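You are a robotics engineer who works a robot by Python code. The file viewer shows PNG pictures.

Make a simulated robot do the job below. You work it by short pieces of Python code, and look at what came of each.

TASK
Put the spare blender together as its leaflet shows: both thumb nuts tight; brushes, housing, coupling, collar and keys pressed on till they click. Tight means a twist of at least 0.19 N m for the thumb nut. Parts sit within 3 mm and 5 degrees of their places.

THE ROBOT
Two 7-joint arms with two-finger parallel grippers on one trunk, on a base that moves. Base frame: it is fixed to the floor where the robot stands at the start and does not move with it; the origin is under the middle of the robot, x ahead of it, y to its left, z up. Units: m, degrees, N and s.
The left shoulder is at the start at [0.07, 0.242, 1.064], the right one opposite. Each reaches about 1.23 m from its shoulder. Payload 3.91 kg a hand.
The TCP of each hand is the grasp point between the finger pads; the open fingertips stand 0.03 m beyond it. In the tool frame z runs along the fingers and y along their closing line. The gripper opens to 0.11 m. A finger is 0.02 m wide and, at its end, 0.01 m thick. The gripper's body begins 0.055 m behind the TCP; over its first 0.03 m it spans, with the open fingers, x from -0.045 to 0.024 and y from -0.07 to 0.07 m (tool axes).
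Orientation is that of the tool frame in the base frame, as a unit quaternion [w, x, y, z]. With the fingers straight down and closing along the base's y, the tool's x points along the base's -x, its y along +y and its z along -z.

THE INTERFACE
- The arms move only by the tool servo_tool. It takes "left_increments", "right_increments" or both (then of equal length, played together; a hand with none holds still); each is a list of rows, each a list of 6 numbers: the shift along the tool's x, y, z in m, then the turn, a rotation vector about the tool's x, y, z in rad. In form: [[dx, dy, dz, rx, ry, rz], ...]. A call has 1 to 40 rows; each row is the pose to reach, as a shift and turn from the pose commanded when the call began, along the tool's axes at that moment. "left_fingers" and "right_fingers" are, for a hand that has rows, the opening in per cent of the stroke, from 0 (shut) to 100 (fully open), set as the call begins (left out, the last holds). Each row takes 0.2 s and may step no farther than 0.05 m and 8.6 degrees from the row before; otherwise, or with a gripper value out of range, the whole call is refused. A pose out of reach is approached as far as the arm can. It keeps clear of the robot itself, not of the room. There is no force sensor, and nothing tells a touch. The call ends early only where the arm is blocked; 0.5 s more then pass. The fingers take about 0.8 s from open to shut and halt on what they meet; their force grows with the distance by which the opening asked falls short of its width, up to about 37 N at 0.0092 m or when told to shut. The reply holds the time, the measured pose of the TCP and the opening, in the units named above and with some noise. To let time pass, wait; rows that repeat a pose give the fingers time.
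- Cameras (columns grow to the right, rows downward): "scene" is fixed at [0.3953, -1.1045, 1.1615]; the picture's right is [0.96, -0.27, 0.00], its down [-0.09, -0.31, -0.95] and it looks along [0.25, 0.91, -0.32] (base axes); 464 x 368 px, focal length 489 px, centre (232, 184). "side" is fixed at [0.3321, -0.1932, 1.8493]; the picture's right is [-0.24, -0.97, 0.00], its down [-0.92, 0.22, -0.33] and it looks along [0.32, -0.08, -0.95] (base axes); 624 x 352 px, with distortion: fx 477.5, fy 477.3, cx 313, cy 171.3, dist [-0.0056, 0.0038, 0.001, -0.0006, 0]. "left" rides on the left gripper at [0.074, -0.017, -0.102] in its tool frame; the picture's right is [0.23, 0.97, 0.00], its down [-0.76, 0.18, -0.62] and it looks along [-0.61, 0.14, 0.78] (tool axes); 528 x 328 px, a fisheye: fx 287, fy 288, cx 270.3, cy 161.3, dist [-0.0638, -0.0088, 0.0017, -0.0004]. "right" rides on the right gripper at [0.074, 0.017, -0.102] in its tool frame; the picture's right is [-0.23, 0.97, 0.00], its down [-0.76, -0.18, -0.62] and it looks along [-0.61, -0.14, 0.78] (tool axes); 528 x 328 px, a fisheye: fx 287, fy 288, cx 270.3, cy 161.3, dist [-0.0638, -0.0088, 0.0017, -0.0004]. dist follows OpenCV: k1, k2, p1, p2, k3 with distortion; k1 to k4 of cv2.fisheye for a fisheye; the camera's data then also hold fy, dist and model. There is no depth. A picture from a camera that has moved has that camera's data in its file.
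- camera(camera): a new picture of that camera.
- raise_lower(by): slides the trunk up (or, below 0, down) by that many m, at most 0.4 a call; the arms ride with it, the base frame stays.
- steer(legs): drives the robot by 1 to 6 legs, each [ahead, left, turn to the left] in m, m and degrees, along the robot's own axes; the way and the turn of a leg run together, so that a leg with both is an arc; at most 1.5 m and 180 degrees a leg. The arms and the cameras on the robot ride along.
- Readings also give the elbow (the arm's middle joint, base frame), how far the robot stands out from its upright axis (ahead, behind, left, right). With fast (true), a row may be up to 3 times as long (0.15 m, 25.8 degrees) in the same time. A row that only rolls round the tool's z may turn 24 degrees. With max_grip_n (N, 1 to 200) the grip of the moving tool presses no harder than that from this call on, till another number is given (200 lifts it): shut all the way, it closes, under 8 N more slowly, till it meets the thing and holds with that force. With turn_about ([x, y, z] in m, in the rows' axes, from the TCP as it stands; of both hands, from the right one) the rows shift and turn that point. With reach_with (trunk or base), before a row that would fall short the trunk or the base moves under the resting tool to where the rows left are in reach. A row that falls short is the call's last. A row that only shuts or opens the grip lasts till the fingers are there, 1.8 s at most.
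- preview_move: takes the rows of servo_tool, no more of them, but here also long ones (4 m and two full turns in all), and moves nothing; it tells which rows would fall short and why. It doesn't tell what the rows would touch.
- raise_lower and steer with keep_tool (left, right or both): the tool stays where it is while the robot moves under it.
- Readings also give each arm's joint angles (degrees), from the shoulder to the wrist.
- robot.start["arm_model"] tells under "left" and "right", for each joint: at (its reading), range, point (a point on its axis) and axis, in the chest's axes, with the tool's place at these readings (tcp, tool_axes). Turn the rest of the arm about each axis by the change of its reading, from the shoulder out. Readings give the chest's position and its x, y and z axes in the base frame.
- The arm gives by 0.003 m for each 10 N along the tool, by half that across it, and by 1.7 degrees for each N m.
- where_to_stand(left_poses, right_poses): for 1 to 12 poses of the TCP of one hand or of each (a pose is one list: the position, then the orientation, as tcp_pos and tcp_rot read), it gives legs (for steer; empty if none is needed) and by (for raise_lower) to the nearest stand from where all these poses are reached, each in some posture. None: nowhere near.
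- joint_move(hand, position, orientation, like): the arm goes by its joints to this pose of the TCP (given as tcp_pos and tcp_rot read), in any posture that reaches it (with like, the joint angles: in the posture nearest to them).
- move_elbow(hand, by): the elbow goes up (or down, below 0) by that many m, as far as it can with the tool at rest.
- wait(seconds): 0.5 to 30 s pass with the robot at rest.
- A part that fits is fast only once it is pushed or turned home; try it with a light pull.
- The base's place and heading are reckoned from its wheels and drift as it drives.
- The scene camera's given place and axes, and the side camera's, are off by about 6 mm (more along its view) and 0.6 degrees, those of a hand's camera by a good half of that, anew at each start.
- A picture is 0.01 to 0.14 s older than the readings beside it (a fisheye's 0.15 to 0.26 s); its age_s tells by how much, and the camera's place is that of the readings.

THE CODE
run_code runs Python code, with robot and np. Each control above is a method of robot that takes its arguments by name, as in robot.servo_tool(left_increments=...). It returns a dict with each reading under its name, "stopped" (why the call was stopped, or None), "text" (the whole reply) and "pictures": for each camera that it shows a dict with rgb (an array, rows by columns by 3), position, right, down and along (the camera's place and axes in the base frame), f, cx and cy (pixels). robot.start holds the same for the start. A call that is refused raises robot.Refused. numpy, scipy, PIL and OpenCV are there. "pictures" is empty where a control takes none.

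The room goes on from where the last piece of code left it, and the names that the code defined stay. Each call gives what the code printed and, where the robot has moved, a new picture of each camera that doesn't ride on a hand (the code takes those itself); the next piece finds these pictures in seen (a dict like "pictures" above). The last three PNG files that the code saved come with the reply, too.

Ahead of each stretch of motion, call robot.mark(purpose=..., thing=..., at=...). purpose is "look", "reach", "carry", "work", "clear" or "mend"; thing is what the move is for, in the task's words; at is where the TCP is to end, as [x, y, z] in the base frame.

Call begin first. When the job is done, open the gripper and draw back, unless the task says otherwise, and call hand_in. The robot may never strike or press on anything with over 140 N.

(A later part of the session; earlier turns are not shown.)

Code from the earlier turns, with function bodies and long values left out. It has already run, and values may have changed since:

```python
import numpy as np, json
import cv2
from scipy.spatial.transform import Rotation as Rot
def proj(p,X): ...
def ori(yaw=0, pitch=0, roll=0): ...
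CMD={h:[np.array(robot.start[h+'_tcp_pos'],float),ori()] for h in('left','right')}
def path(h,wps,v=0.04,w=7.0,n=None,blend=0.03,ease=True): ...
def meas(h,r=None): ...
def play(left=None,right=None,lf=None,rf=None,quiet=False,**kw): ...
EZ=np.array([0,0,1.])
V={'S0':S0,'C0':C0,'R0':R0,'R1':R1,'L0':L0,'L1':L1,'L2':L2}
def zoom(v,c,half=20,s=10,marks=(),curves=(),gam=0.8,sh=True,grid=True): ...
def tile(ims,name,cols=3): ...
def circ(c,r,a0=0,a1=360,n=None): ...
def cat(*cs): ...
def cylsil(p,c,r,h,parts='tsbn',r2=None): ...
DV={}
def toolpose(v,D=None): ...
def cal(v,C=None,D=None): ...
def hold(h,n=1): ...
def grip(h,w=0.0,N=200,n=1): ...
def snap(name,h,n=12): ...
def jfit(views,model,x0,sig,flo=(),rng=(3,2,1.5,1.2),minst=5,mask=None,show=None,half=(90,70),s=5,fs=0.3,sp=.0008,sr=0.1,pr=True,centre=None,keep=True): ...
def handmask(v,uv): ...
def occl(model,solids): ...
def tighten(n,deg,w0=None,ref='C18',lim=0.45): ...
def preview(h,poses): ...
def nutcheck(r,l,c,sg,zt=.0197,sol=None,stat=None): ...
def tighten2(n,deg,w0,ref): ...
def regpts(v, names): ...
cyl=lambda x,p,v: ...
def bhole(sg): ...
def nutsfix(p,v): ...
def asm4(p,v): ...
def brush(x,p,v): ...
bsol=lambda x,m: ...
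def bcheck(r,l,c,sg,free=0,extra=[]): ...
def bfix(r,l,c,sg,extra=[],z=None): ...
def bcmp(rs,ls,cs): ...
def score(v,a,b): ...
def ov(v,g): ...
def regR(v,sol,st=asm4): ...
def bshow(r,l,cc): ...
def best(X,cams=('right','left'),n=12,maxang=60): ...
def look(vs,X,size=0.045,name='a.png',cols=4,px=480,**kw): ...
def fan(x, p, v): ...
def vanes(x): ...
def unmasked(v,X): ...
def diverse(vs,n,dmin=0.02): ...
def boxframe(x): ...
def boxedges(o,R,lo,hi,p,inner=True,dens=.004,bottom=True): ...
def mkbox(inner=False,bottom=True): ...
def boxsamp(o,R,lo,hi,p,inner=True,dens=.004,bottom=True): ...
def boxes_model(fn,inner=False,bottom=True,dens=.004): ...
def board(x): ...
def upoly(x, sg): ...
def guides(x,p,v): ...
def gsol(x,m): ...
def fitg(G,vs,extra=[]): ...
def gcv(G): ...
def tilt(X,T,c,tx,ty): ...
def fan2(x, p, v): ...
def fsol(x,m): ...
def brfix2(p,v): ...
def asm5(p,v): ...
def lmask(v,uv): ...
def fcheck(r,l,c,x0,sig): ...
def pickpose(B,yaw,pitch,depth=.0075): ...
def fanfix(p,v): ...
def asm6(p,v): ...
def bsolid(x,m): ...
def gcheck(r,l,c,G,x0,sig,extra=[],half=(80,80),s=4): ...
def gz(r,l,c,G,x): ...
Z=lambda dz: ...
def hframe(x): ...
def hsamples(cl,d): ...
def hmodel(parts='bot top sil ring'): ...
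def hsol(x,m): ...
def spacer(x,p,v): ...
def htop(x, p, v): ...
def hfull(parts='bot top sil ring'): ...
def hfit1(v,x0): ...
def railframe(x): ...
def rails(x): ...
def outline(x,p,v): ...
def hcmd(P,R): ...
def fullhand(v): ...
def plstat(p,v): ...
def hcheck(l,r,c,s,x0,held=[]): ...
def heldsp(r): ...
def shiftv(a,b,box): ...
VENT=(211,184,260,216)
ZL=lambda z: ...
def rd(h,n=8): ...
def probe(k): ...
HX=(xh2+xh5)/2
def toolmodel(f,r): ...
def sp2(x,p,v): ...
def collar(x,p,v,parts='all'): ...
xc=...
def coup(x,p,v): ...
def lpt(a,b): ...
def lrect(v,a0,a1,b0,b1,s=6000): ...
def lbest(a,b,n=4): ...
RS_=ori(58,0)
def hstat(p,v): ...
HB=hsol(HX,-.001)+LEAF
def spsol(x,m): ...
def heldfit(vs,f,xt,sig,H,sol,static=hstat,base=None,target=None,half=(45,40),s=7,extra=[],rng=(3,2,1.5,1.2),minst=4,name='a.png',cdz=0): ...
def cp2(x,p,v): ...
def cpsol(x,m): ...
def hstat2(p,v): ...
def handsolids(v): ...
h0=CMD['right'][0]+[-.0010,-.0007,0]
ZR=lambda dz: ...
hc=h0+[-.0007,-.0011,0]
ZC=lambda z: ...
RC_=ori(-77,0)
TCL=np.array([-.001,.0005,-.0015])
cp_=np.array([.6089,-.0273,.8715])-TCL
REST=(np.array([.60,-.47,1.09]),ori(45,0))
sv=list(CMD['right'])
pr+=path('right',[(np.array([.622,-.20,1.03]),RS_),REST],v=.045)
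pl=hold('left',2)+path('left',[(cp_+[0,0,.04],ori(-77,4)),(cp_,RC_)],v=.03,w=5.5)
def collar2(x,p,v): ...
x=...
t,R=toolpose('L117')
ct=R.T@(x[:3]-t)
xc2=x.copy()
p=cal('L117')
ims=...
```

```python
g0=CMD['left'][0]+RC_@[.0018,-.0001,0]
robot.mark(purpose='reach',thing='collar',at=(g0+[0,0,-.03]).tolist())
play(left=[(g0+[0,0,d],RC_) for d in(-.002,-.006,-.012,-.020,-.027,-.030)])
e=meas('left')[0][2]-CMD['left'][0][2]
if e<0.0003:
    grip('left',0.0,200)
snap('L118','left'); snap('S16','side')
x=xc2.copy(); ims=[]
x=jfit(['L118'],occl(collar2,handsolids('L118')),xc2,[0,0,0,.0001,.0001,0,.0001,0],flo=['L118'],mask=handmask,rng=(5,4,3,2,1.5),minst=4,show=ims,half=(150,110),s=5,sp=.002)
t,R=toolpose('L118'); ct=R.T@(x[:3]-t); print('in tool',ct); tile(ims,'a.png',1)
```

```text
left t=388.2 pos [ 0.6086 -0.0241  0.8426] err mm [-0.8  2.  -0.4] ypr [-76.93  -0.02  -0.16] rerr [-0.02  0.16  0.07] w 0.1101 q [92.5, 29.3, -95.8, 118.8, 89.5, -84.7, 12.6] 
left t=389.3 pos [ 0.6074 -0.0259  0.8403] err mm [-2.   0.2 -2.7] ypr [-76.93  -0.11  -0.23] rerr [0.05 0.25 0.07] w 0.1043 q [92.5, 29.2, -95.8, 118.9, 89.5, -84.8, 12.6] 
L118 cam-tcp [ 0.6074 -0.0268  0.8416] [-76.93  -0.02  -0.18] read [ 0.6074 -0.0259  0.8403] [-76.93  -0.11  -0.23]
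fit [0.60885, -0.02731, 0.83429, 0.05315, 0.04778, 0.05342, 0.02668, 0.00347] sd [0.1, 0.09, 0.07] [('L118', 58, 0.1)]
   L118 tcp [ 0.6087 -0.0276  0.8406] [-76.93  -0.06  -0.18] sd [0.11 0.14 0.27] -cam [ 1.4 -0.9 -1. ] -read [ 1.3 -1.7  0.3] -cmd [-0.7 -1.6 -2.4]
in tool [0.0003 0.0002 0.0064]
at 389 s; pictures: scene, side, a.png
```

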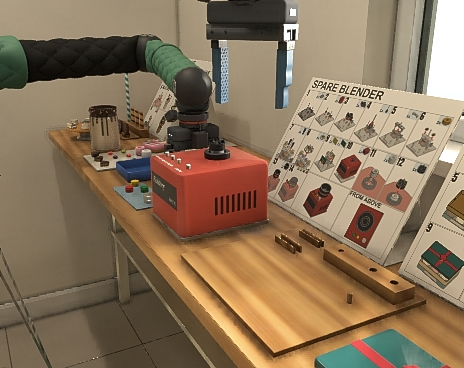

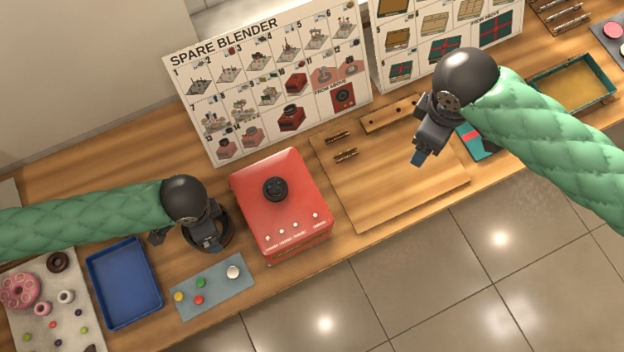

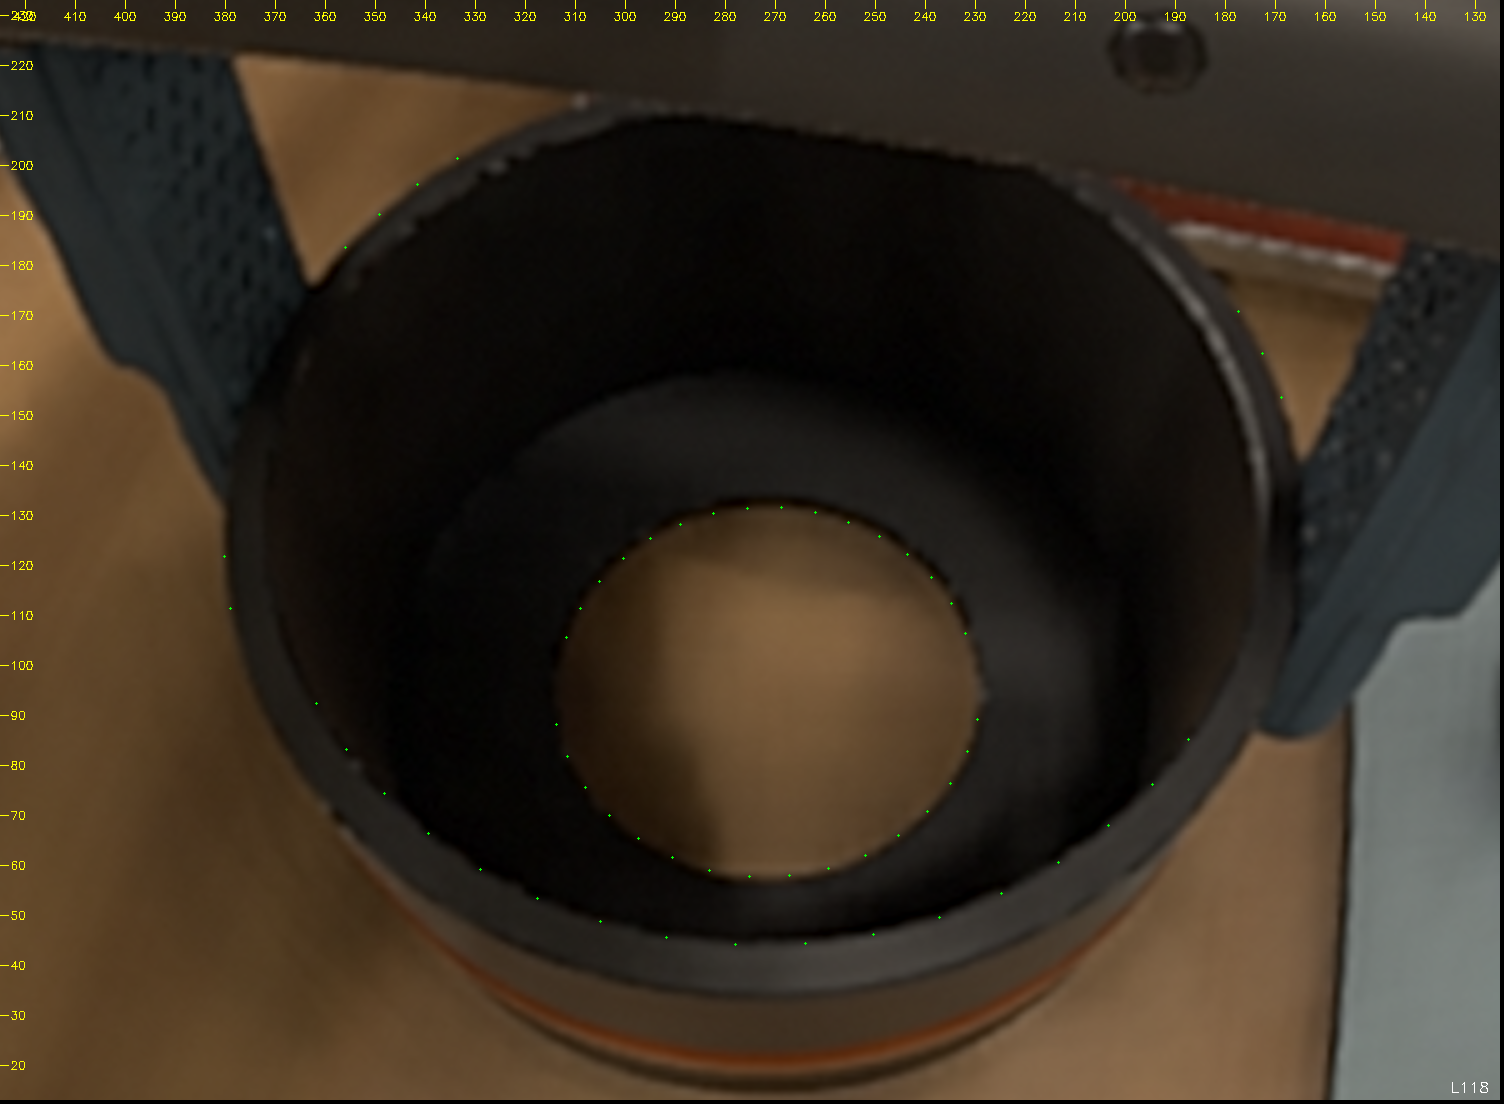

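```python
hov=np.array([.624,-.1892,.9897]); g1=CMD['left'][0].copy()
pl=path('left',[(np.array([g1[0]+.001,g1[1]-.004,1.026]),RC_),(np.array([hov[0],hov[1],1.03]),RC_),(hov,RC_)],v=.035,blend=.04)
for a in pl: print(a[0].round(3))
robot.mark(purpose='carry',thing='collar',at=hov.tolist())
if preview('left',pl):
    play(left=pl+[pl[-1]])
    snap('C102','scene'); snap('L119','left'); snap('S17','side'); snap('R143','right')
    tile([zoom('L119',(264,164),(264,164),1.8),zoom('C102',(216,140),(66,41),7.2)],'a.png',2)
```

```text
[ 0.609 -0.026  0.86 ]
[ 0.61  -0.027  0.893]
[ 0.61  -0.028  0.926]
[ 0.61  -0.029  0.959]
[ 0.61  -0.03   0.991]
[ 0.611 -0.039  1.016]
[ 0.613 -0.062  1.026]
[ 0.616 -0.094  1.028]
[ 0.619 -0.127  1.028]
[ 0.622 -0.16   1.029]
[ 0.624 -0.186  1.023]
[ 0.624 -0.189  1.001]
[ 0.624 -0.189  0.99 ]
every row is in reach
left t=392.6 pos [ 0.6229 -0.1897  0.9874] err mm [-1.1 -0.5 -2.3] ypr [-76.93  -0.09  -0.07] rerr [0.07 0.09 0.07] w 0.1043 q [101.4, 11.7, -88.8, 103.7, 101.3, -90.5, 15.3] 
L119 cam-tcp [ 0.622  -0.1902  0.9875] [-77.01  -0.05  -0.1 ] read [ 0.6229 -0.1897  0.9874] [-76.93  -0.09  -0.07]
R143 cam-tcp [ 0.5998 -0.4716  1.0884] [44.8  -0.05  0.08] read [ 0.6012 -0.4711  1.0899] [44.77 -0.04 -0.11]
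at 393 s; pictures: scene, side, a.png
```

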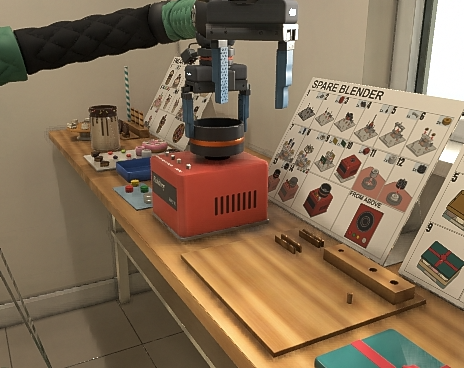

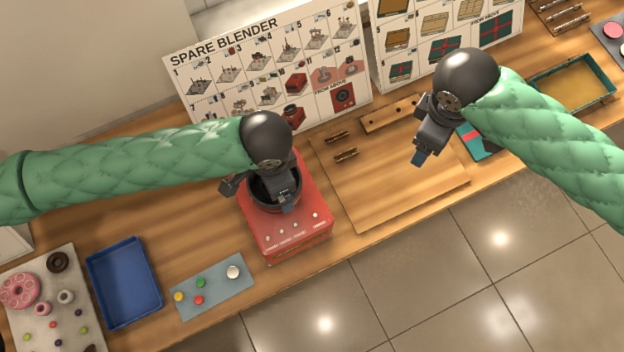

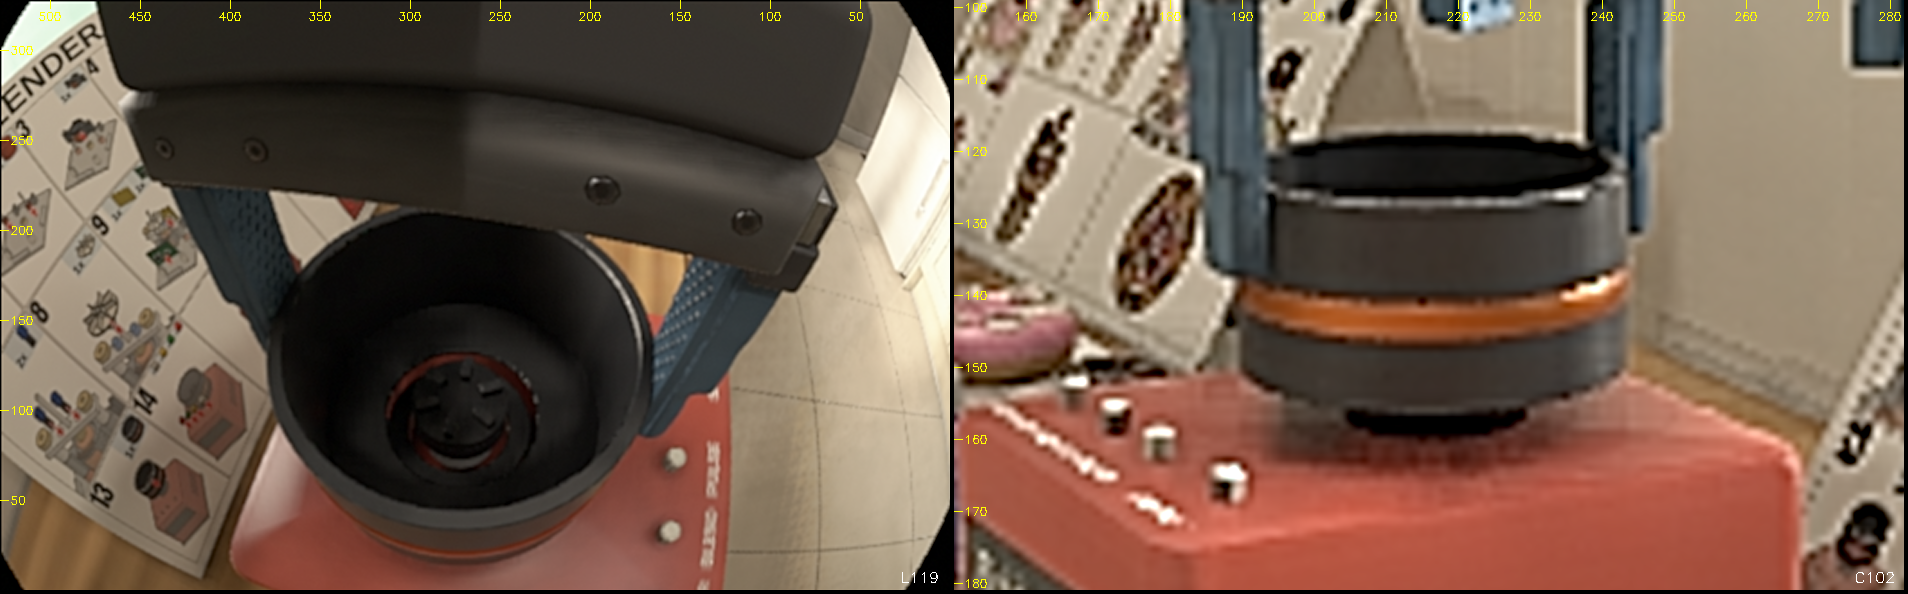

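```python
def collar3(x,p,v):
    c=np.array(x[:3]); ro,ri,H,rh,fl=x[3:8]
    if V[v]['cam']=='left':
        X,T=collar2(x,p,v); return cat((X,T),cylsil(p,c,ro,H,'b'))
    return cat(cylsil(p,c,ro-.0002,H,'sbt'))
def colsol(x,m): return []
def colfit(l,c,s,xt):
    DV.pop(l,None); vs=[l,c,s]
    t,R=toolpose(l); w=t+R@np.array(xt[:3]); body=[('c',w+[0,0,.002],xt[3]+.002,xt[5]+.004)]
    hs=fullhand(l)+fullhand('R143')
    def st(x,p,v):
        X,T=hfull()(HX,p,v); return X,T
    m2=occl(st,body+hs+HB)
    def ringin(x,p,v):
        o=np.array(HX[:3])+[0,0,HX[13]]; d=p['position']-o; az=np.degrees(np.arctan2(d[1],d[0]))
        return cat(circ(o-.0003*EZ,HX[11]-.0002,az+125,az+235,16),circ(o-.0003*EZ,HX[12],az-45,az+45,12))
    m1=occl(toolmodel(collar3,l),handsolids(l)+fullhand('R143')[:0]); m1b=occl(toolmodel(collar3,l),hs)
    def mm(x,p,v): return cat(m1(x,p,v),m2(x,p,v),ringin(x,p,v)) if v==l else cat(m1b(x,p,v),m2(x,p,v))
    x=jfit(vs,mm,xt,[.001,.001,.001,0,0,.0003,0,0,.005,.005],flo=[l],mask=handmask,minst=3,rng=(3,2.5,2,1.5,1.2))
    t,R=toolpose(l); Rw=R@np.diag([-1,1,-1.])@Rot.from_rotvec([x[-2],x[-1],0]).as_matrix(); o=t+R@x[:3]; b=o-Rw[:,2]*x[5]
    print('top',o,'axis',np.degrees(Rw[:2,2]).round(2),'bottom - ring base mm',((b-HX[:3])*1e3).round(2))
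    tile([zoom(l,(268,100),(62,55),7.5,gam=.55,curves=[proj(cal(l),mm(x,cal(l),l)[0])]),zoom(c,(212,148),(42,37),11,curves=[proj(cal(c),mm(x,cal(c),c)[0])])],'a.png',2)
    return x
xct=colfit('L119','C102','S17',[.0003,.0002,.0064,.05315,.04778,.0536,.02668,.0035,0,0])
```

```text
fit [-0.00088, -0.00047, 0.00654, 0.05315, 0.04778, 0.0537, 0.02668, 0.0035, 0.00091, -0.00131] sd [0.47, 0.45, 0.36, 0.25, 3.55, 3.74] [('L119', 42, 0.24), ('C102', 254, 0.19), ('S17', 143, 0.19)]
   L119 tcp [ 0.623  -0.1885  0.9866] [-76.97  -0.11  -0.07] sd [0.28 0.26 0.36] -cam [ 1.   1.7 -0.9] -read [ 0.1  1.2 -0.8] -cmd [-1.   0.7 -3.1]
top [ 0.6227 -0.1895  0.98  ] axis [ 0.02 -0.03] bottom - ring base mm [-0.4  -0.38 14.65]
at 393 s; pictures: a.png
```

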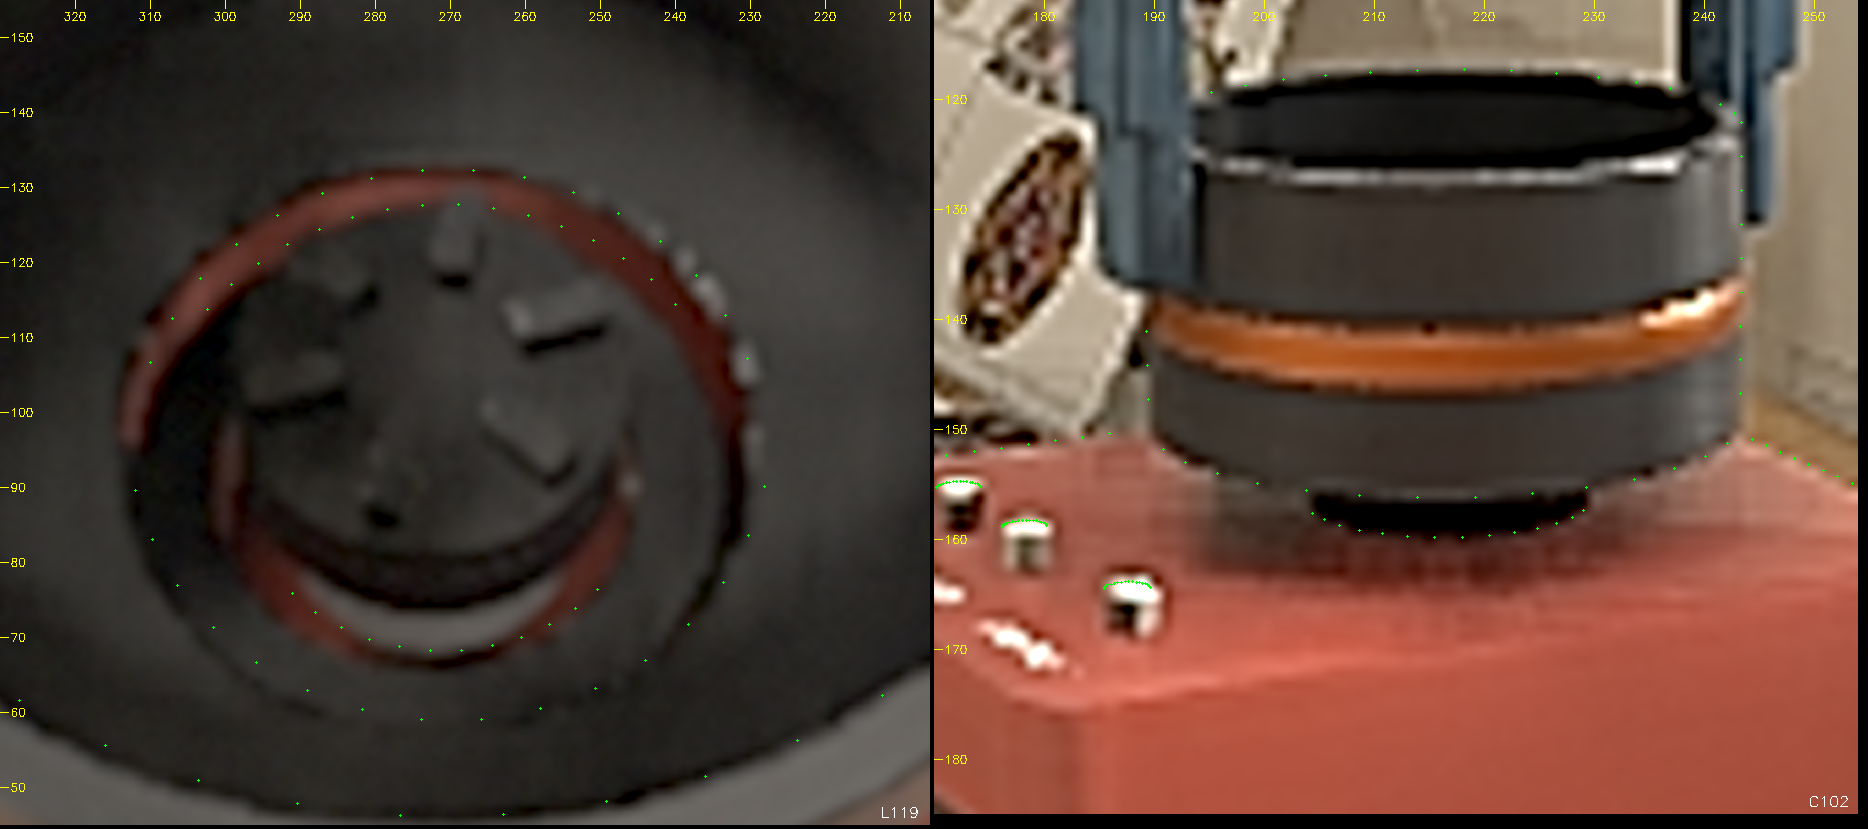

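```python
h0=CMD['left'][0]+[.0002,.0002,0]
ZL=lambda dz:(h0+[0,0,dz],RC_)
robot.mark(purpose='carry',thing='collar',at=ZL(-.0147)[0].tolist())
play(left=[ZL(d) for d in(-.0015,-.004,-.007,-.010,-.012,-.012)])
snap('C103','scene'); snap('L120','left')
STR=(194,135,240,156)
def sshift(a,b,d0):
    u0,v0,u1,v1=STR; A=V[a]['rgb'].astype(np.float32); B=V[b]['rgb'].astype(np.float32); A=A[...,0]-A[...,2]; B=B[...,0]-B[...,2]
    m=np.zeros(A.shape,np.uint8); W=np.eye(2,3,dtype=np.float32); W[1,2]=d0; k=int(round(d0)); m[134+k:150+k,194:240]=1
    return cv2.findTransformECC(A,B,W,cv2.MOTION_TRANSLATION,(3,100,1e-6),m,1)[1][:,2]*2.0
print(sshift('C102','C103',5))
tile([zoom('L120',(268,100),(62,55),7.5,gam=.55),zoom('C103',(212,148),(42,37),11)],'a.png',2)
```

```text
left t=394.1 pos [ 0.6253 -0.1887  0.9757] err mm [ 1.1  0.3 -2. ] ypr [-76.93  -0.18  -0.14] rerr [0.14 0.18 0.07] w 0.1043 q [100.6, 11.7, -89.4, 103.8, 100.5, -90.0, 15.3] 
L120 cam-tcp [ 0.6248 -0.1898  0.9741] [-76.88  -0.02  -0.1 ] read [ 0.6253 -0.1887  0.9757] [-76.93  -0.18  -0.14]
[ 1.627  12.7934]
at 394 s; pictures: scene, side, a.png
```

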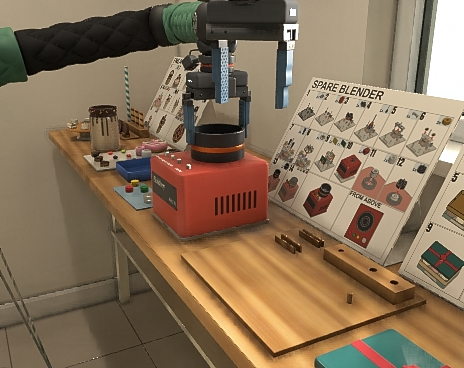

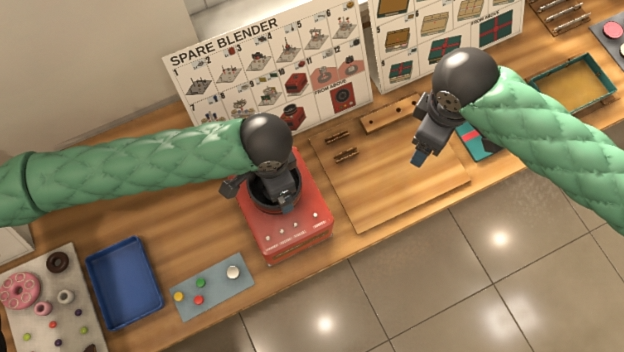

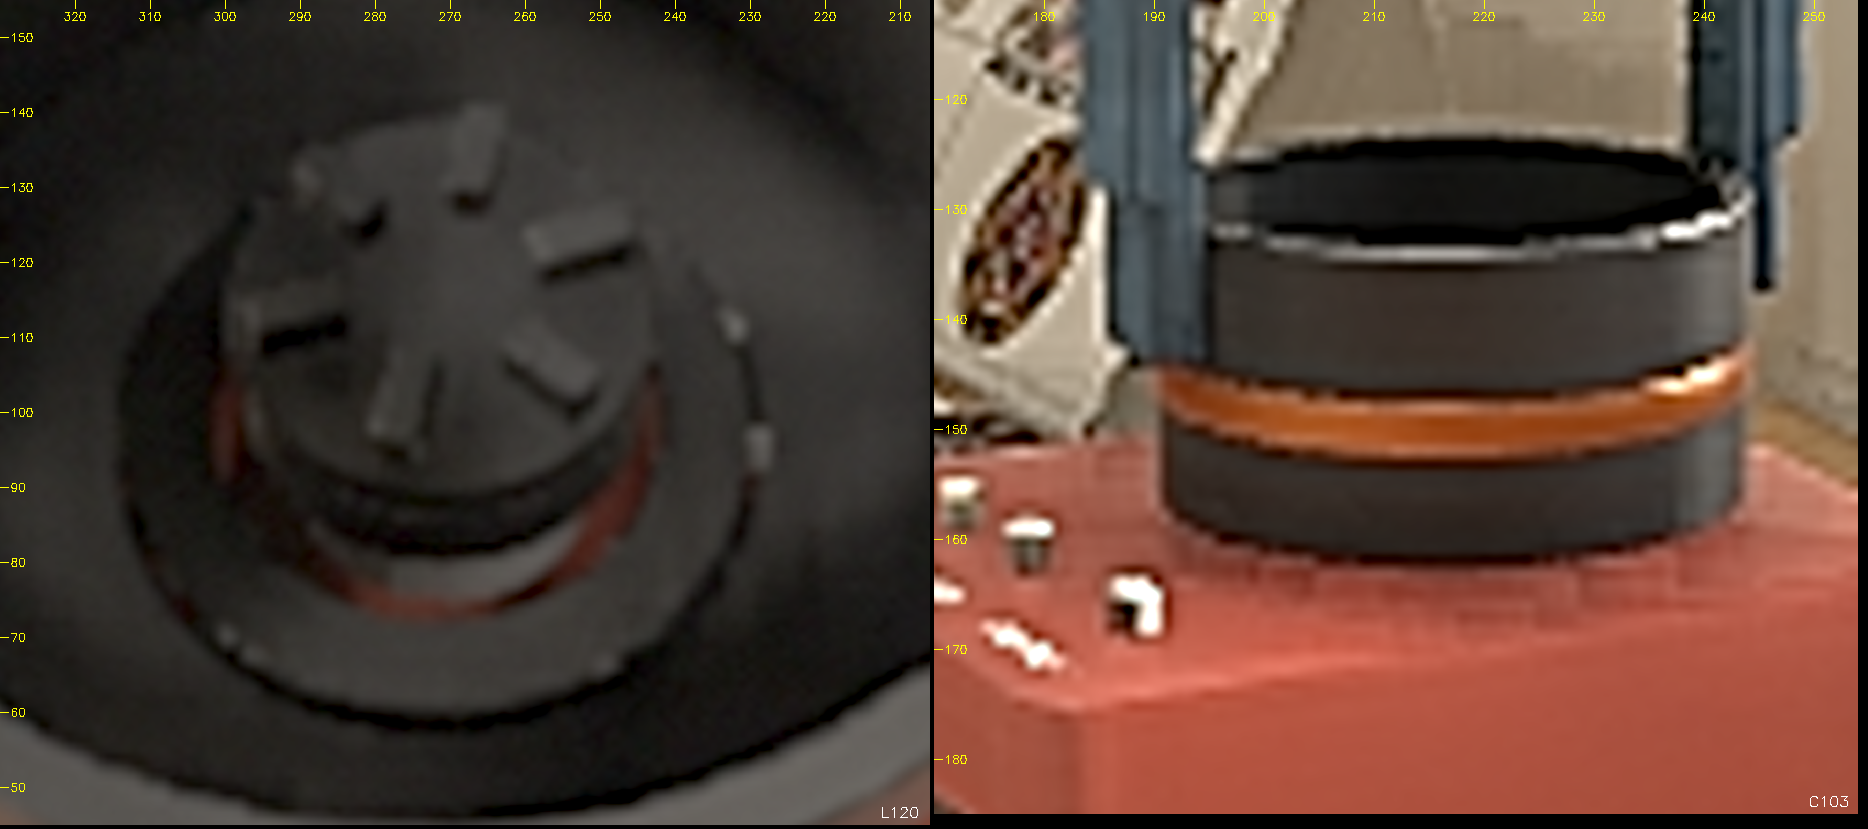

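```python
h0=h0+[-.0008,0,0]
robot.mark(purpose='work',thing='collar',at=ZL(-.0147)[0].tolist())
for k,ds in enumerate(((-.014,-.0155),(-.0175,),(-.0195,),(-.023,-.026))):
    play(left=[ZL(d) for d in ds]); snap('Cr%d'%k,'scene'); print(sshift('C102','Cr%d'%k,7))
snap('L121','left'); snap('S18','side')
tile([zoom('L121',(268,100),(62,55),7.5,gam=.55),zoom('Cr3',(212,148),(42,37),11)],'b.png',2)
xct2=colfit('L121','Cr3','S18',xct)
```

```text
left t=394.7 pos [ 0.6241 -0.1886  0.9733] err mm [ 0.7  0.4 -0.9] ypr [-76.93  -0.09  -0.07] rerr [0.07 0.09 0.07] w 0.1043 q [100.6, 11.7, -89.5, 104.0, 100.3, -89.9, 15.5] 
[ 0.7106 14.5367]
left t=395.2 pos [ 0.6238 -0.1883  0.9726] err mm [0.4 0.7 0.4] ypr [-76.93  -0.04  -0.32] rerr [-0.04  0.32  0.07] w 0.1043 q [100.4, 11.8, -89.4, 104.0, 100.3, -89.9, 15.4] 
[ 0.8923 15.0046]
left t=395.6 pos [ 0.6238 -0.1883  0.9726] err mm [0.4 0.7 2.4] ypr [-76.93  -0.04  -0.32] rerr [-0.04  0.32  0.07] w 0.1043 q [100.4, 11.8, -89.4, 103.9, 100.3, -89.9, 15.3] 
[ 0.9356 15.0121]
left t=396.1 pos [ 0.6238 -0.1883  0.9726] err mm [0.4 0.7 8.9] ypr [-76.93  -0.11  -0.23] rerr [0.05 0.25 0.07] w 0.1043 q [100.9, 11.7, -90.0, 103.7, 100.8, -89.5, 15.1] 
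[ 0.985  15.0575]
L121 cam-tcp [ 0.6236 -0.1899  0.973 ] [-76.97   0.06  -0.2 ] read [ 0.6238 -0.1883  0.9726] [-76.93  -0.11  -0.23]
fit [0.00018, 0.00013, 0.00667, 0.05315, 0.04778, 0.05374, 0.02668, 0.0035, 0.00176, -0.00141] sd [0.4, 0.27, 0.33, 0.26, 4.08, 4.01] [('L121', 21, 0.09), ('Cr3', 244, 0.22), ('S18', 143, 0.22)]
   L121 tcp [ 0.6232 -0.1893  0.972 ] [-76.95  -0.01  -0.22] sd [0.36 0.28 0.37] -cam [-0.5  0.5 -1. ] -read [-0.6 -1.  -0.6] -cmd [-0.2 -0.3  8.3]
top [ 0.6232 -0.1891  0.9653] axis [0.1  0.09] bottom - ring base mm [ 0.02 -0.13 -0.09]
at 396 s; pictures: scene, side, b.png, a.png
```

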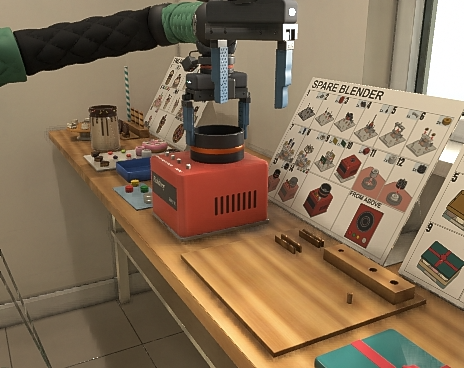

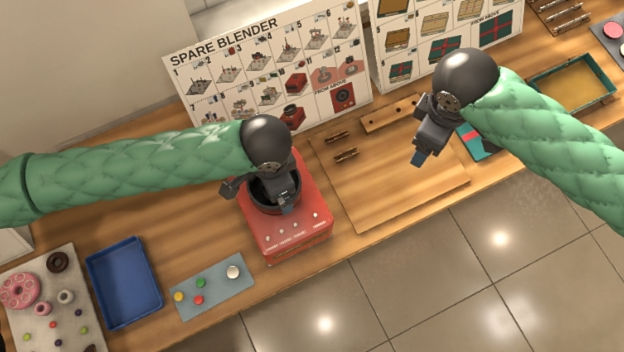

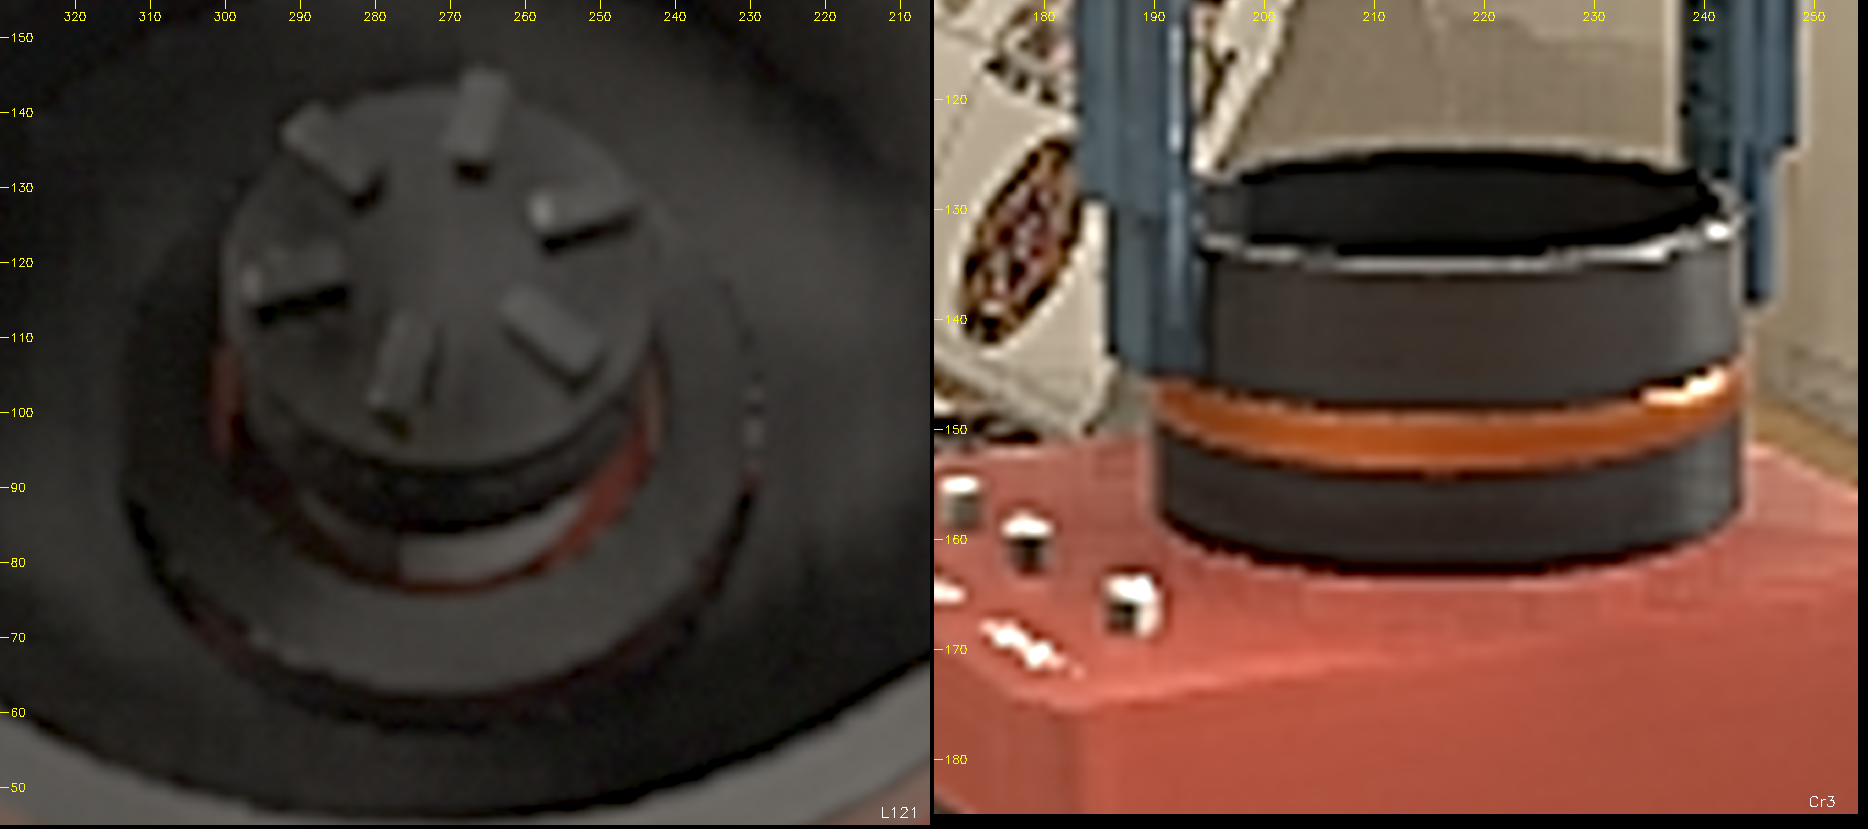

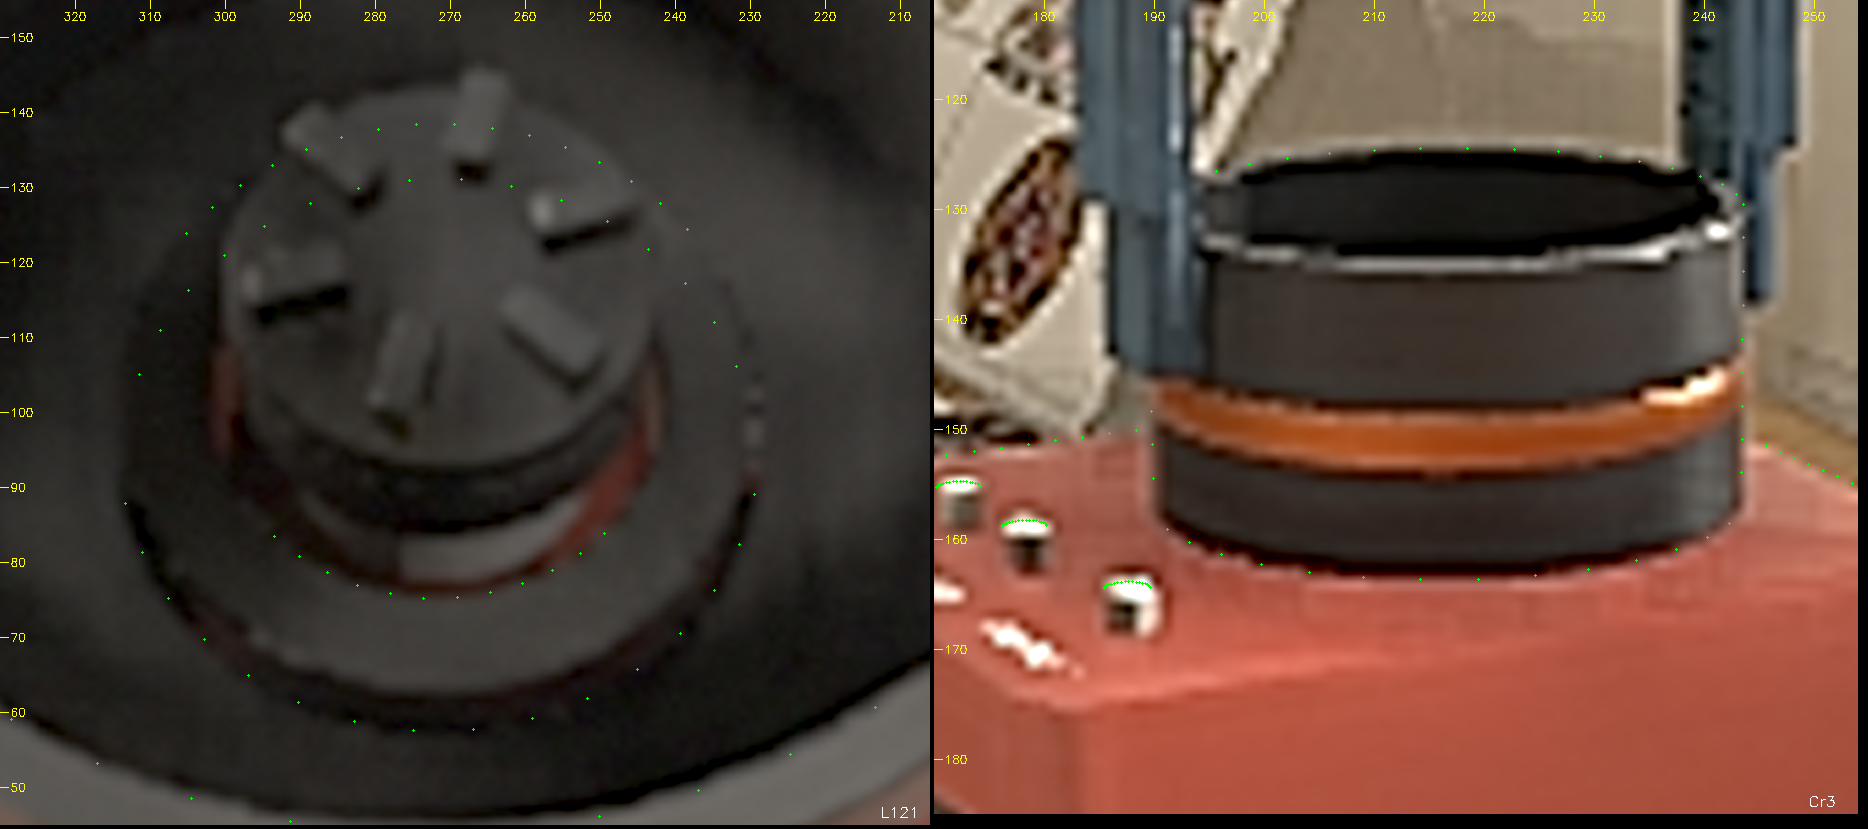

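```python
play(left=[ZL(-.021),ZL(-.017)])
play(left=hold('left',4),lf=0.0,max_grip_n=2)
snap('Cr4','scene'); snap('L122','left'); print(sshift('C102','Cr4',7))
play(left=[ZL(d) for d in(-.0158,-.0146,-.0134,-.0122,-.011,-.011)])
snap('Cr5','scene'); snap('L123','left'); print(sshift('C102','Cr5',7),shiftv('C93','Cr5',VENT))
tile([zoom(c,(212,148),(42,37),11) for c in('Cr4','Cr5')],'a.png',2)
```

```text
left t=396.9 pos [ 0.6237 -0.1887  0.9724] err mm [ 0.3  0.3 -0.3] ypr [-76.93  -0.02  -0.16] rerr [-0.02  0.16  0.07] w 0.1043 q [101.0, 11.8, -89.8, 104.0, 100.7, -89.5, 15.3] 
left t=397.8 pos [ 0.6232 -0.1896  0.973 ] err mm [-0.2 -0.6  0.3] ypr [-76.93   0.09   0.07] rerr [-0.07 -0.09  0.07] w 0.1052 q [101.0, 11.8, -89.9, 104.1, 100.4, -89.4, 15.5] 
L122 cam-tcp [ 0.6223 -0.1898  0.9728] [-76.85   0.07   0.07] read [ 0.6232 -0.1896  0.973 ] [-76.93   0.09   0.07]
[ 0.5222 15.3544]
left t=399.1 pos [ 0.6228 -0.1891  0.9756] err mm [-0.6 -0.1 -3.1] ypr [-76.76  -0.     0.  ] rerr [0.   0.   0.24] w 0.1049 q [101.1, 11.8, -89.7, 104.1, 100.6, -89.6, 15.6] 
L123 cam-tcp [ 0.6222 -0.1904  0.976 ] [-76.85   0.07   0.  ] read [ 0.6228 -0.1891  0.9756] [-76.76  -0.     0.  ]
[ 0.3793 15.159 ] [-0.7245  0.2323]
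at 399 s; pictures: scene, side, a.png
```

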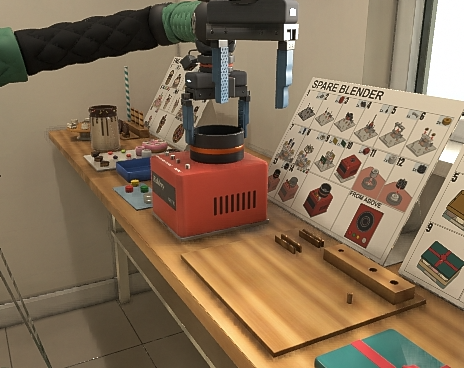

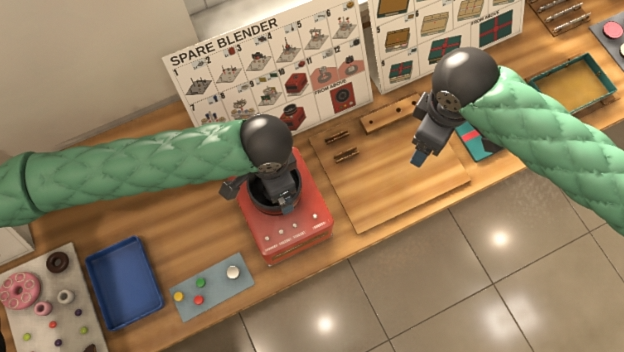

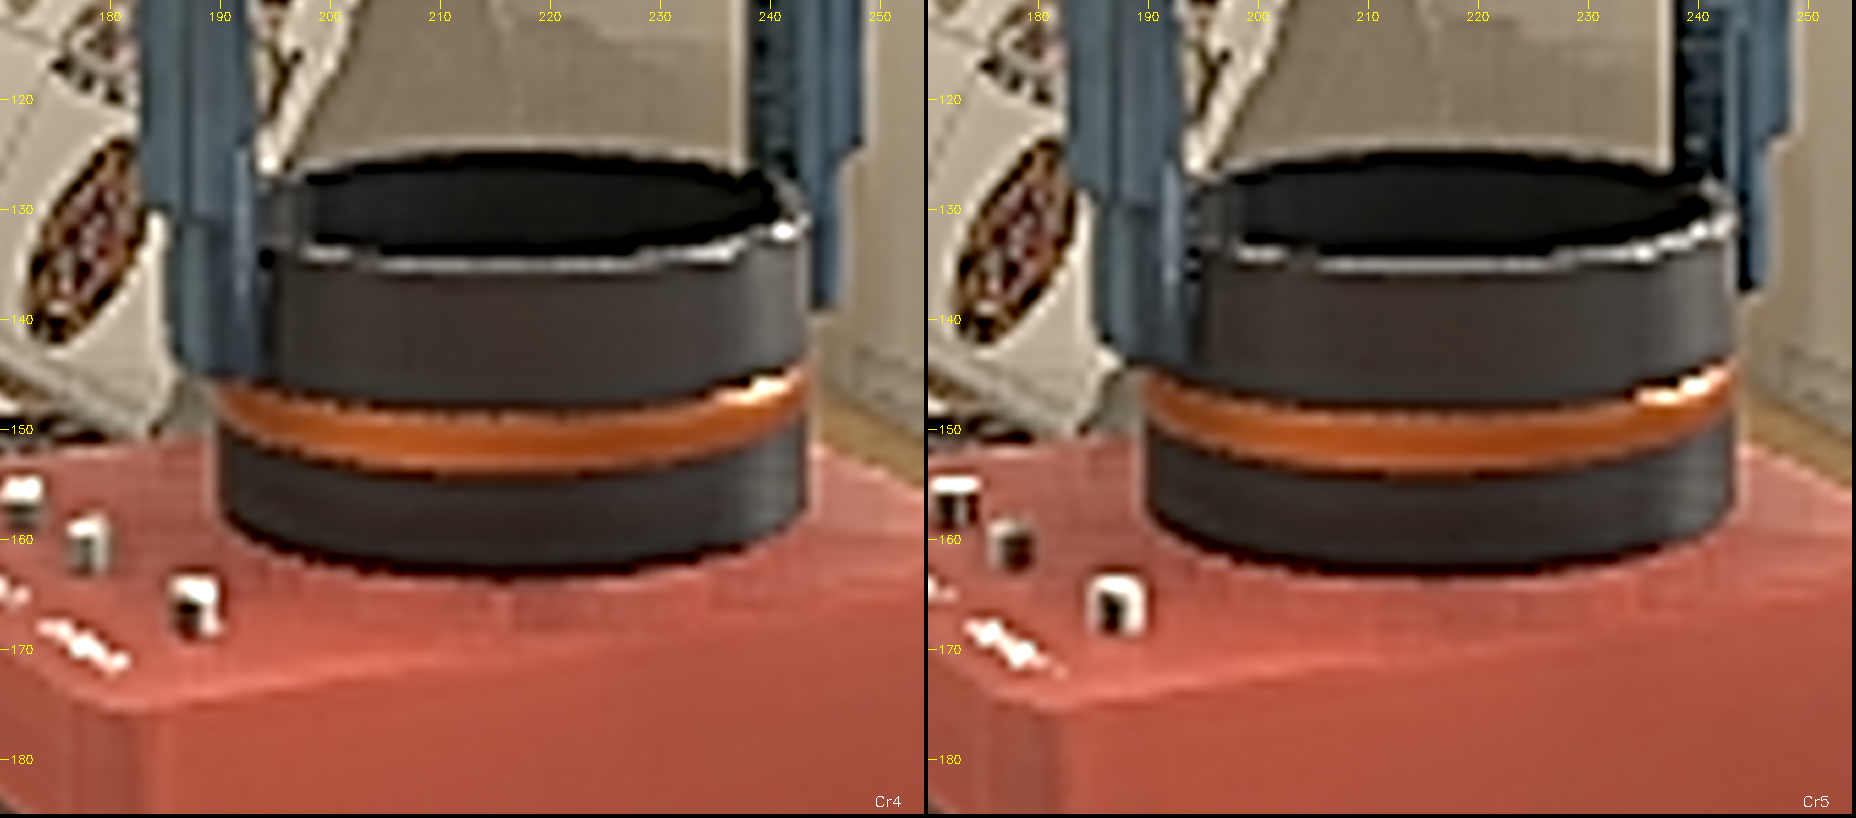

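```python
for c in ['C91','C93','C94','C97','C98','Cq1','Cq3','C99','C100','C101','C102','C103','Cr0','Cr1','Cr2','Cr3','Cr4','Cr5']:
    o=[]
    for box in(VENT,(176,236,190,243),(262,216,273,226),(153,176,176,212),(275,228,326,255)):
        try: o.append(shiftv('C93',c,box).round(2))
        except Exception as e: o.append(None)
    print(c,*o)
tile([zoom(c,(210,222),(62,22),7.5) for c in ['C93','C102','Cr3','Cr5']],'a.png',2)
```

```text
C91 [-0.    0.02] [-0.09  0.06] [-0.12 -0.4 ] [-4.86 -3.72] [-0.05 -0.01]
C93 [-0. -0.] [ 0. -0.] [0. 0.] [0. 0.] [ 0. -0.]
C94 [0. 0.] [0.   0.01] [ 0.01 -0.14] [0. 0.] [ 0.01 -0.02]
C97 [ 0.   -0.01] [-0.03  0.07] [-0.07 -0.5 ] [0. 0.] [-0.01 -0.01]
C98 [-0.  0.] [-0.02  0.08] [-0.06 -0.26] [0.   0.01] [-0.01 -0.  ]
Cq1 [-0.  0.] [-0.02  0.04] [-0.03 -0.17] [-0.  0.] [ 0.01 -0.03]
Cq3 [ 0. -0.] [-0.01 -0.01] [-0.04 -0.08] [ 0.   -0.01] [-0.   -0.01]
C99 [ 0. -0.] [-0.06 -0.06] [-0.07 -0.34] [0.   0.01] [-0.01  0.01]
C100 [0.01 0.06] [0.07 0.13] [-0.06 -0.49] [-0.02  0.04] [-0.01  0.01]
C101 [0.02 0.04] [-0.19  0.01] [-0.07 -0.29] [-0.01  0.04] [0.   0.02]
C102 [0.02 0.05] [-0.12  0.01] [-0.2  -0.49] [-0.01  0.04] [-0.03 -0.03]
C103 [0.13 0.13] [-0.09  0.05] [-0.21 -0.46] [ 0.02 -0.04] [-0.02 -0.02]
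Cr0 [0.13 0.14] [-0.13  0.07] [-0.14 -0.55] [ 0.02 -0.06] [-0.02 -0.01]
Cr1 [-0.02  0.01] [-0.25 -0.53] [-0.25 -0.1 ] [-0.    0.01] [-0.03 -0.01]
Cr2 [-0.02  0.03] [-0.23 -0.16] [-0.12 -0.6 ] [-0.    0.01] [-0.03 -0.01]
Cr3 [-0.01  0.01] [-0.26 -0.48] [-0.15 -0.57] [-0.01  0.01] [-0.01 -0.01]
Cr4 [-0.29  0.28] None [-0.13 -0.16] [-0.19  0.38] [-0.03 -0.03]
Cr5 [-0.72  0.23] [-0.36 -0.4 ] [-0.12 -0.45] [-0.5 -0.1] [-0.02 -0.02]
at 399 s; pictures: a.png
```

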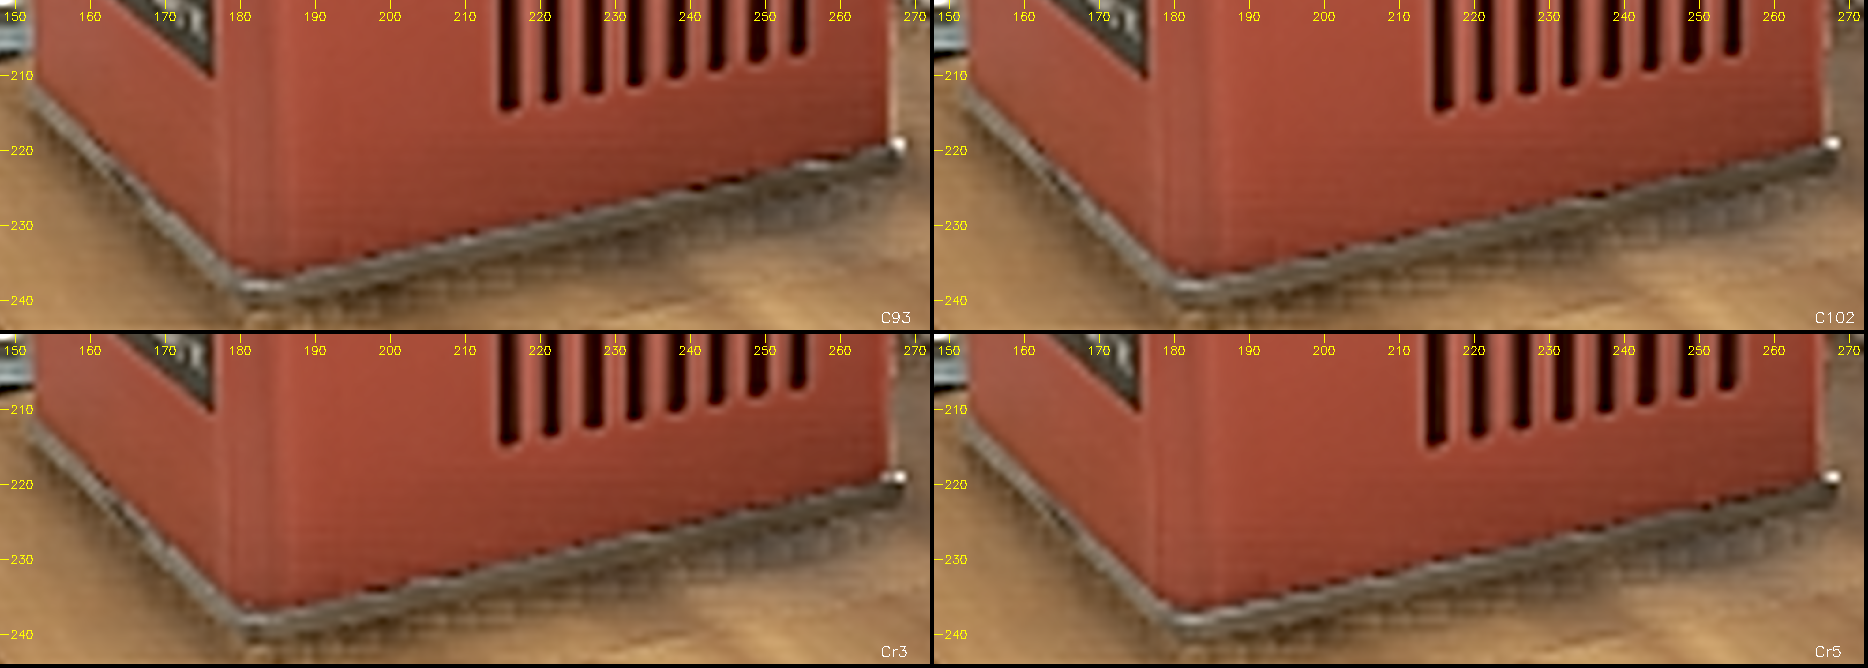

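```python
robot.mark(purpose='clear',thing='collar',at=ZL(.03)[0].tolist())
play(left=hold('left',3),lf=.11)
snap('Cr6','scene'); snap('L124','left'); snap('S19','side'); print(sshift('C102','Cr6',7))
for c in ['Cr5','Cr6']:
    print(c,[shiftv('C93',c,box).round(2) for box in(VENT,(153,176,176,212),(162,151,193,172))])
print([shiftv('S18','S19',box).round(2) for box in((260,228,300,245),(308,208,322,222))])
tile([zoom(c,(210,222),(62,22),7.5) for c in ['C93','Cr6']]+[zoom(c,(300,240),(62,32),7.5) for c in ['S18','S19']],'a.png',2)
```

```text
left t=400.6 pos [ 0.6228 -0.1892  0.9761] err mm [-0.6 -0.2 -2.6] ypr [-76.76  -0.09  -0.07] rerr [0.07 0.09 0.24] w 0.1099 q [101.2, 11.7, -89.6, 104.0, 100.8, -89.7, 15.6] 
L124 cam-tcp [ 0.6226 -0.1901  0.9769] [-76.81  -0.04  -0.  ] read [ 0.6228 -0.1892  0.9761] [-76.76  -0.09  -0.07]
[ 0.6259 15.257 ]
Cr5 [array([-0.72,  0.23], dtype=float32), array([-0.5, -0.1], dtype=float32), array([-0.68, -0.18], dtype=float32)]
Cr6 [array([-0.68,  0.36], dtype=float32), array([-0.24,  0.06], dtype=float32), array([-0.63, -0.15], dtype=float32)]
[array([-0.53,  0.27], dtype=float32), array([-0.32,  0.85], dtype=float32)]
at 401 s; pictures: scene, side, a.png
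```

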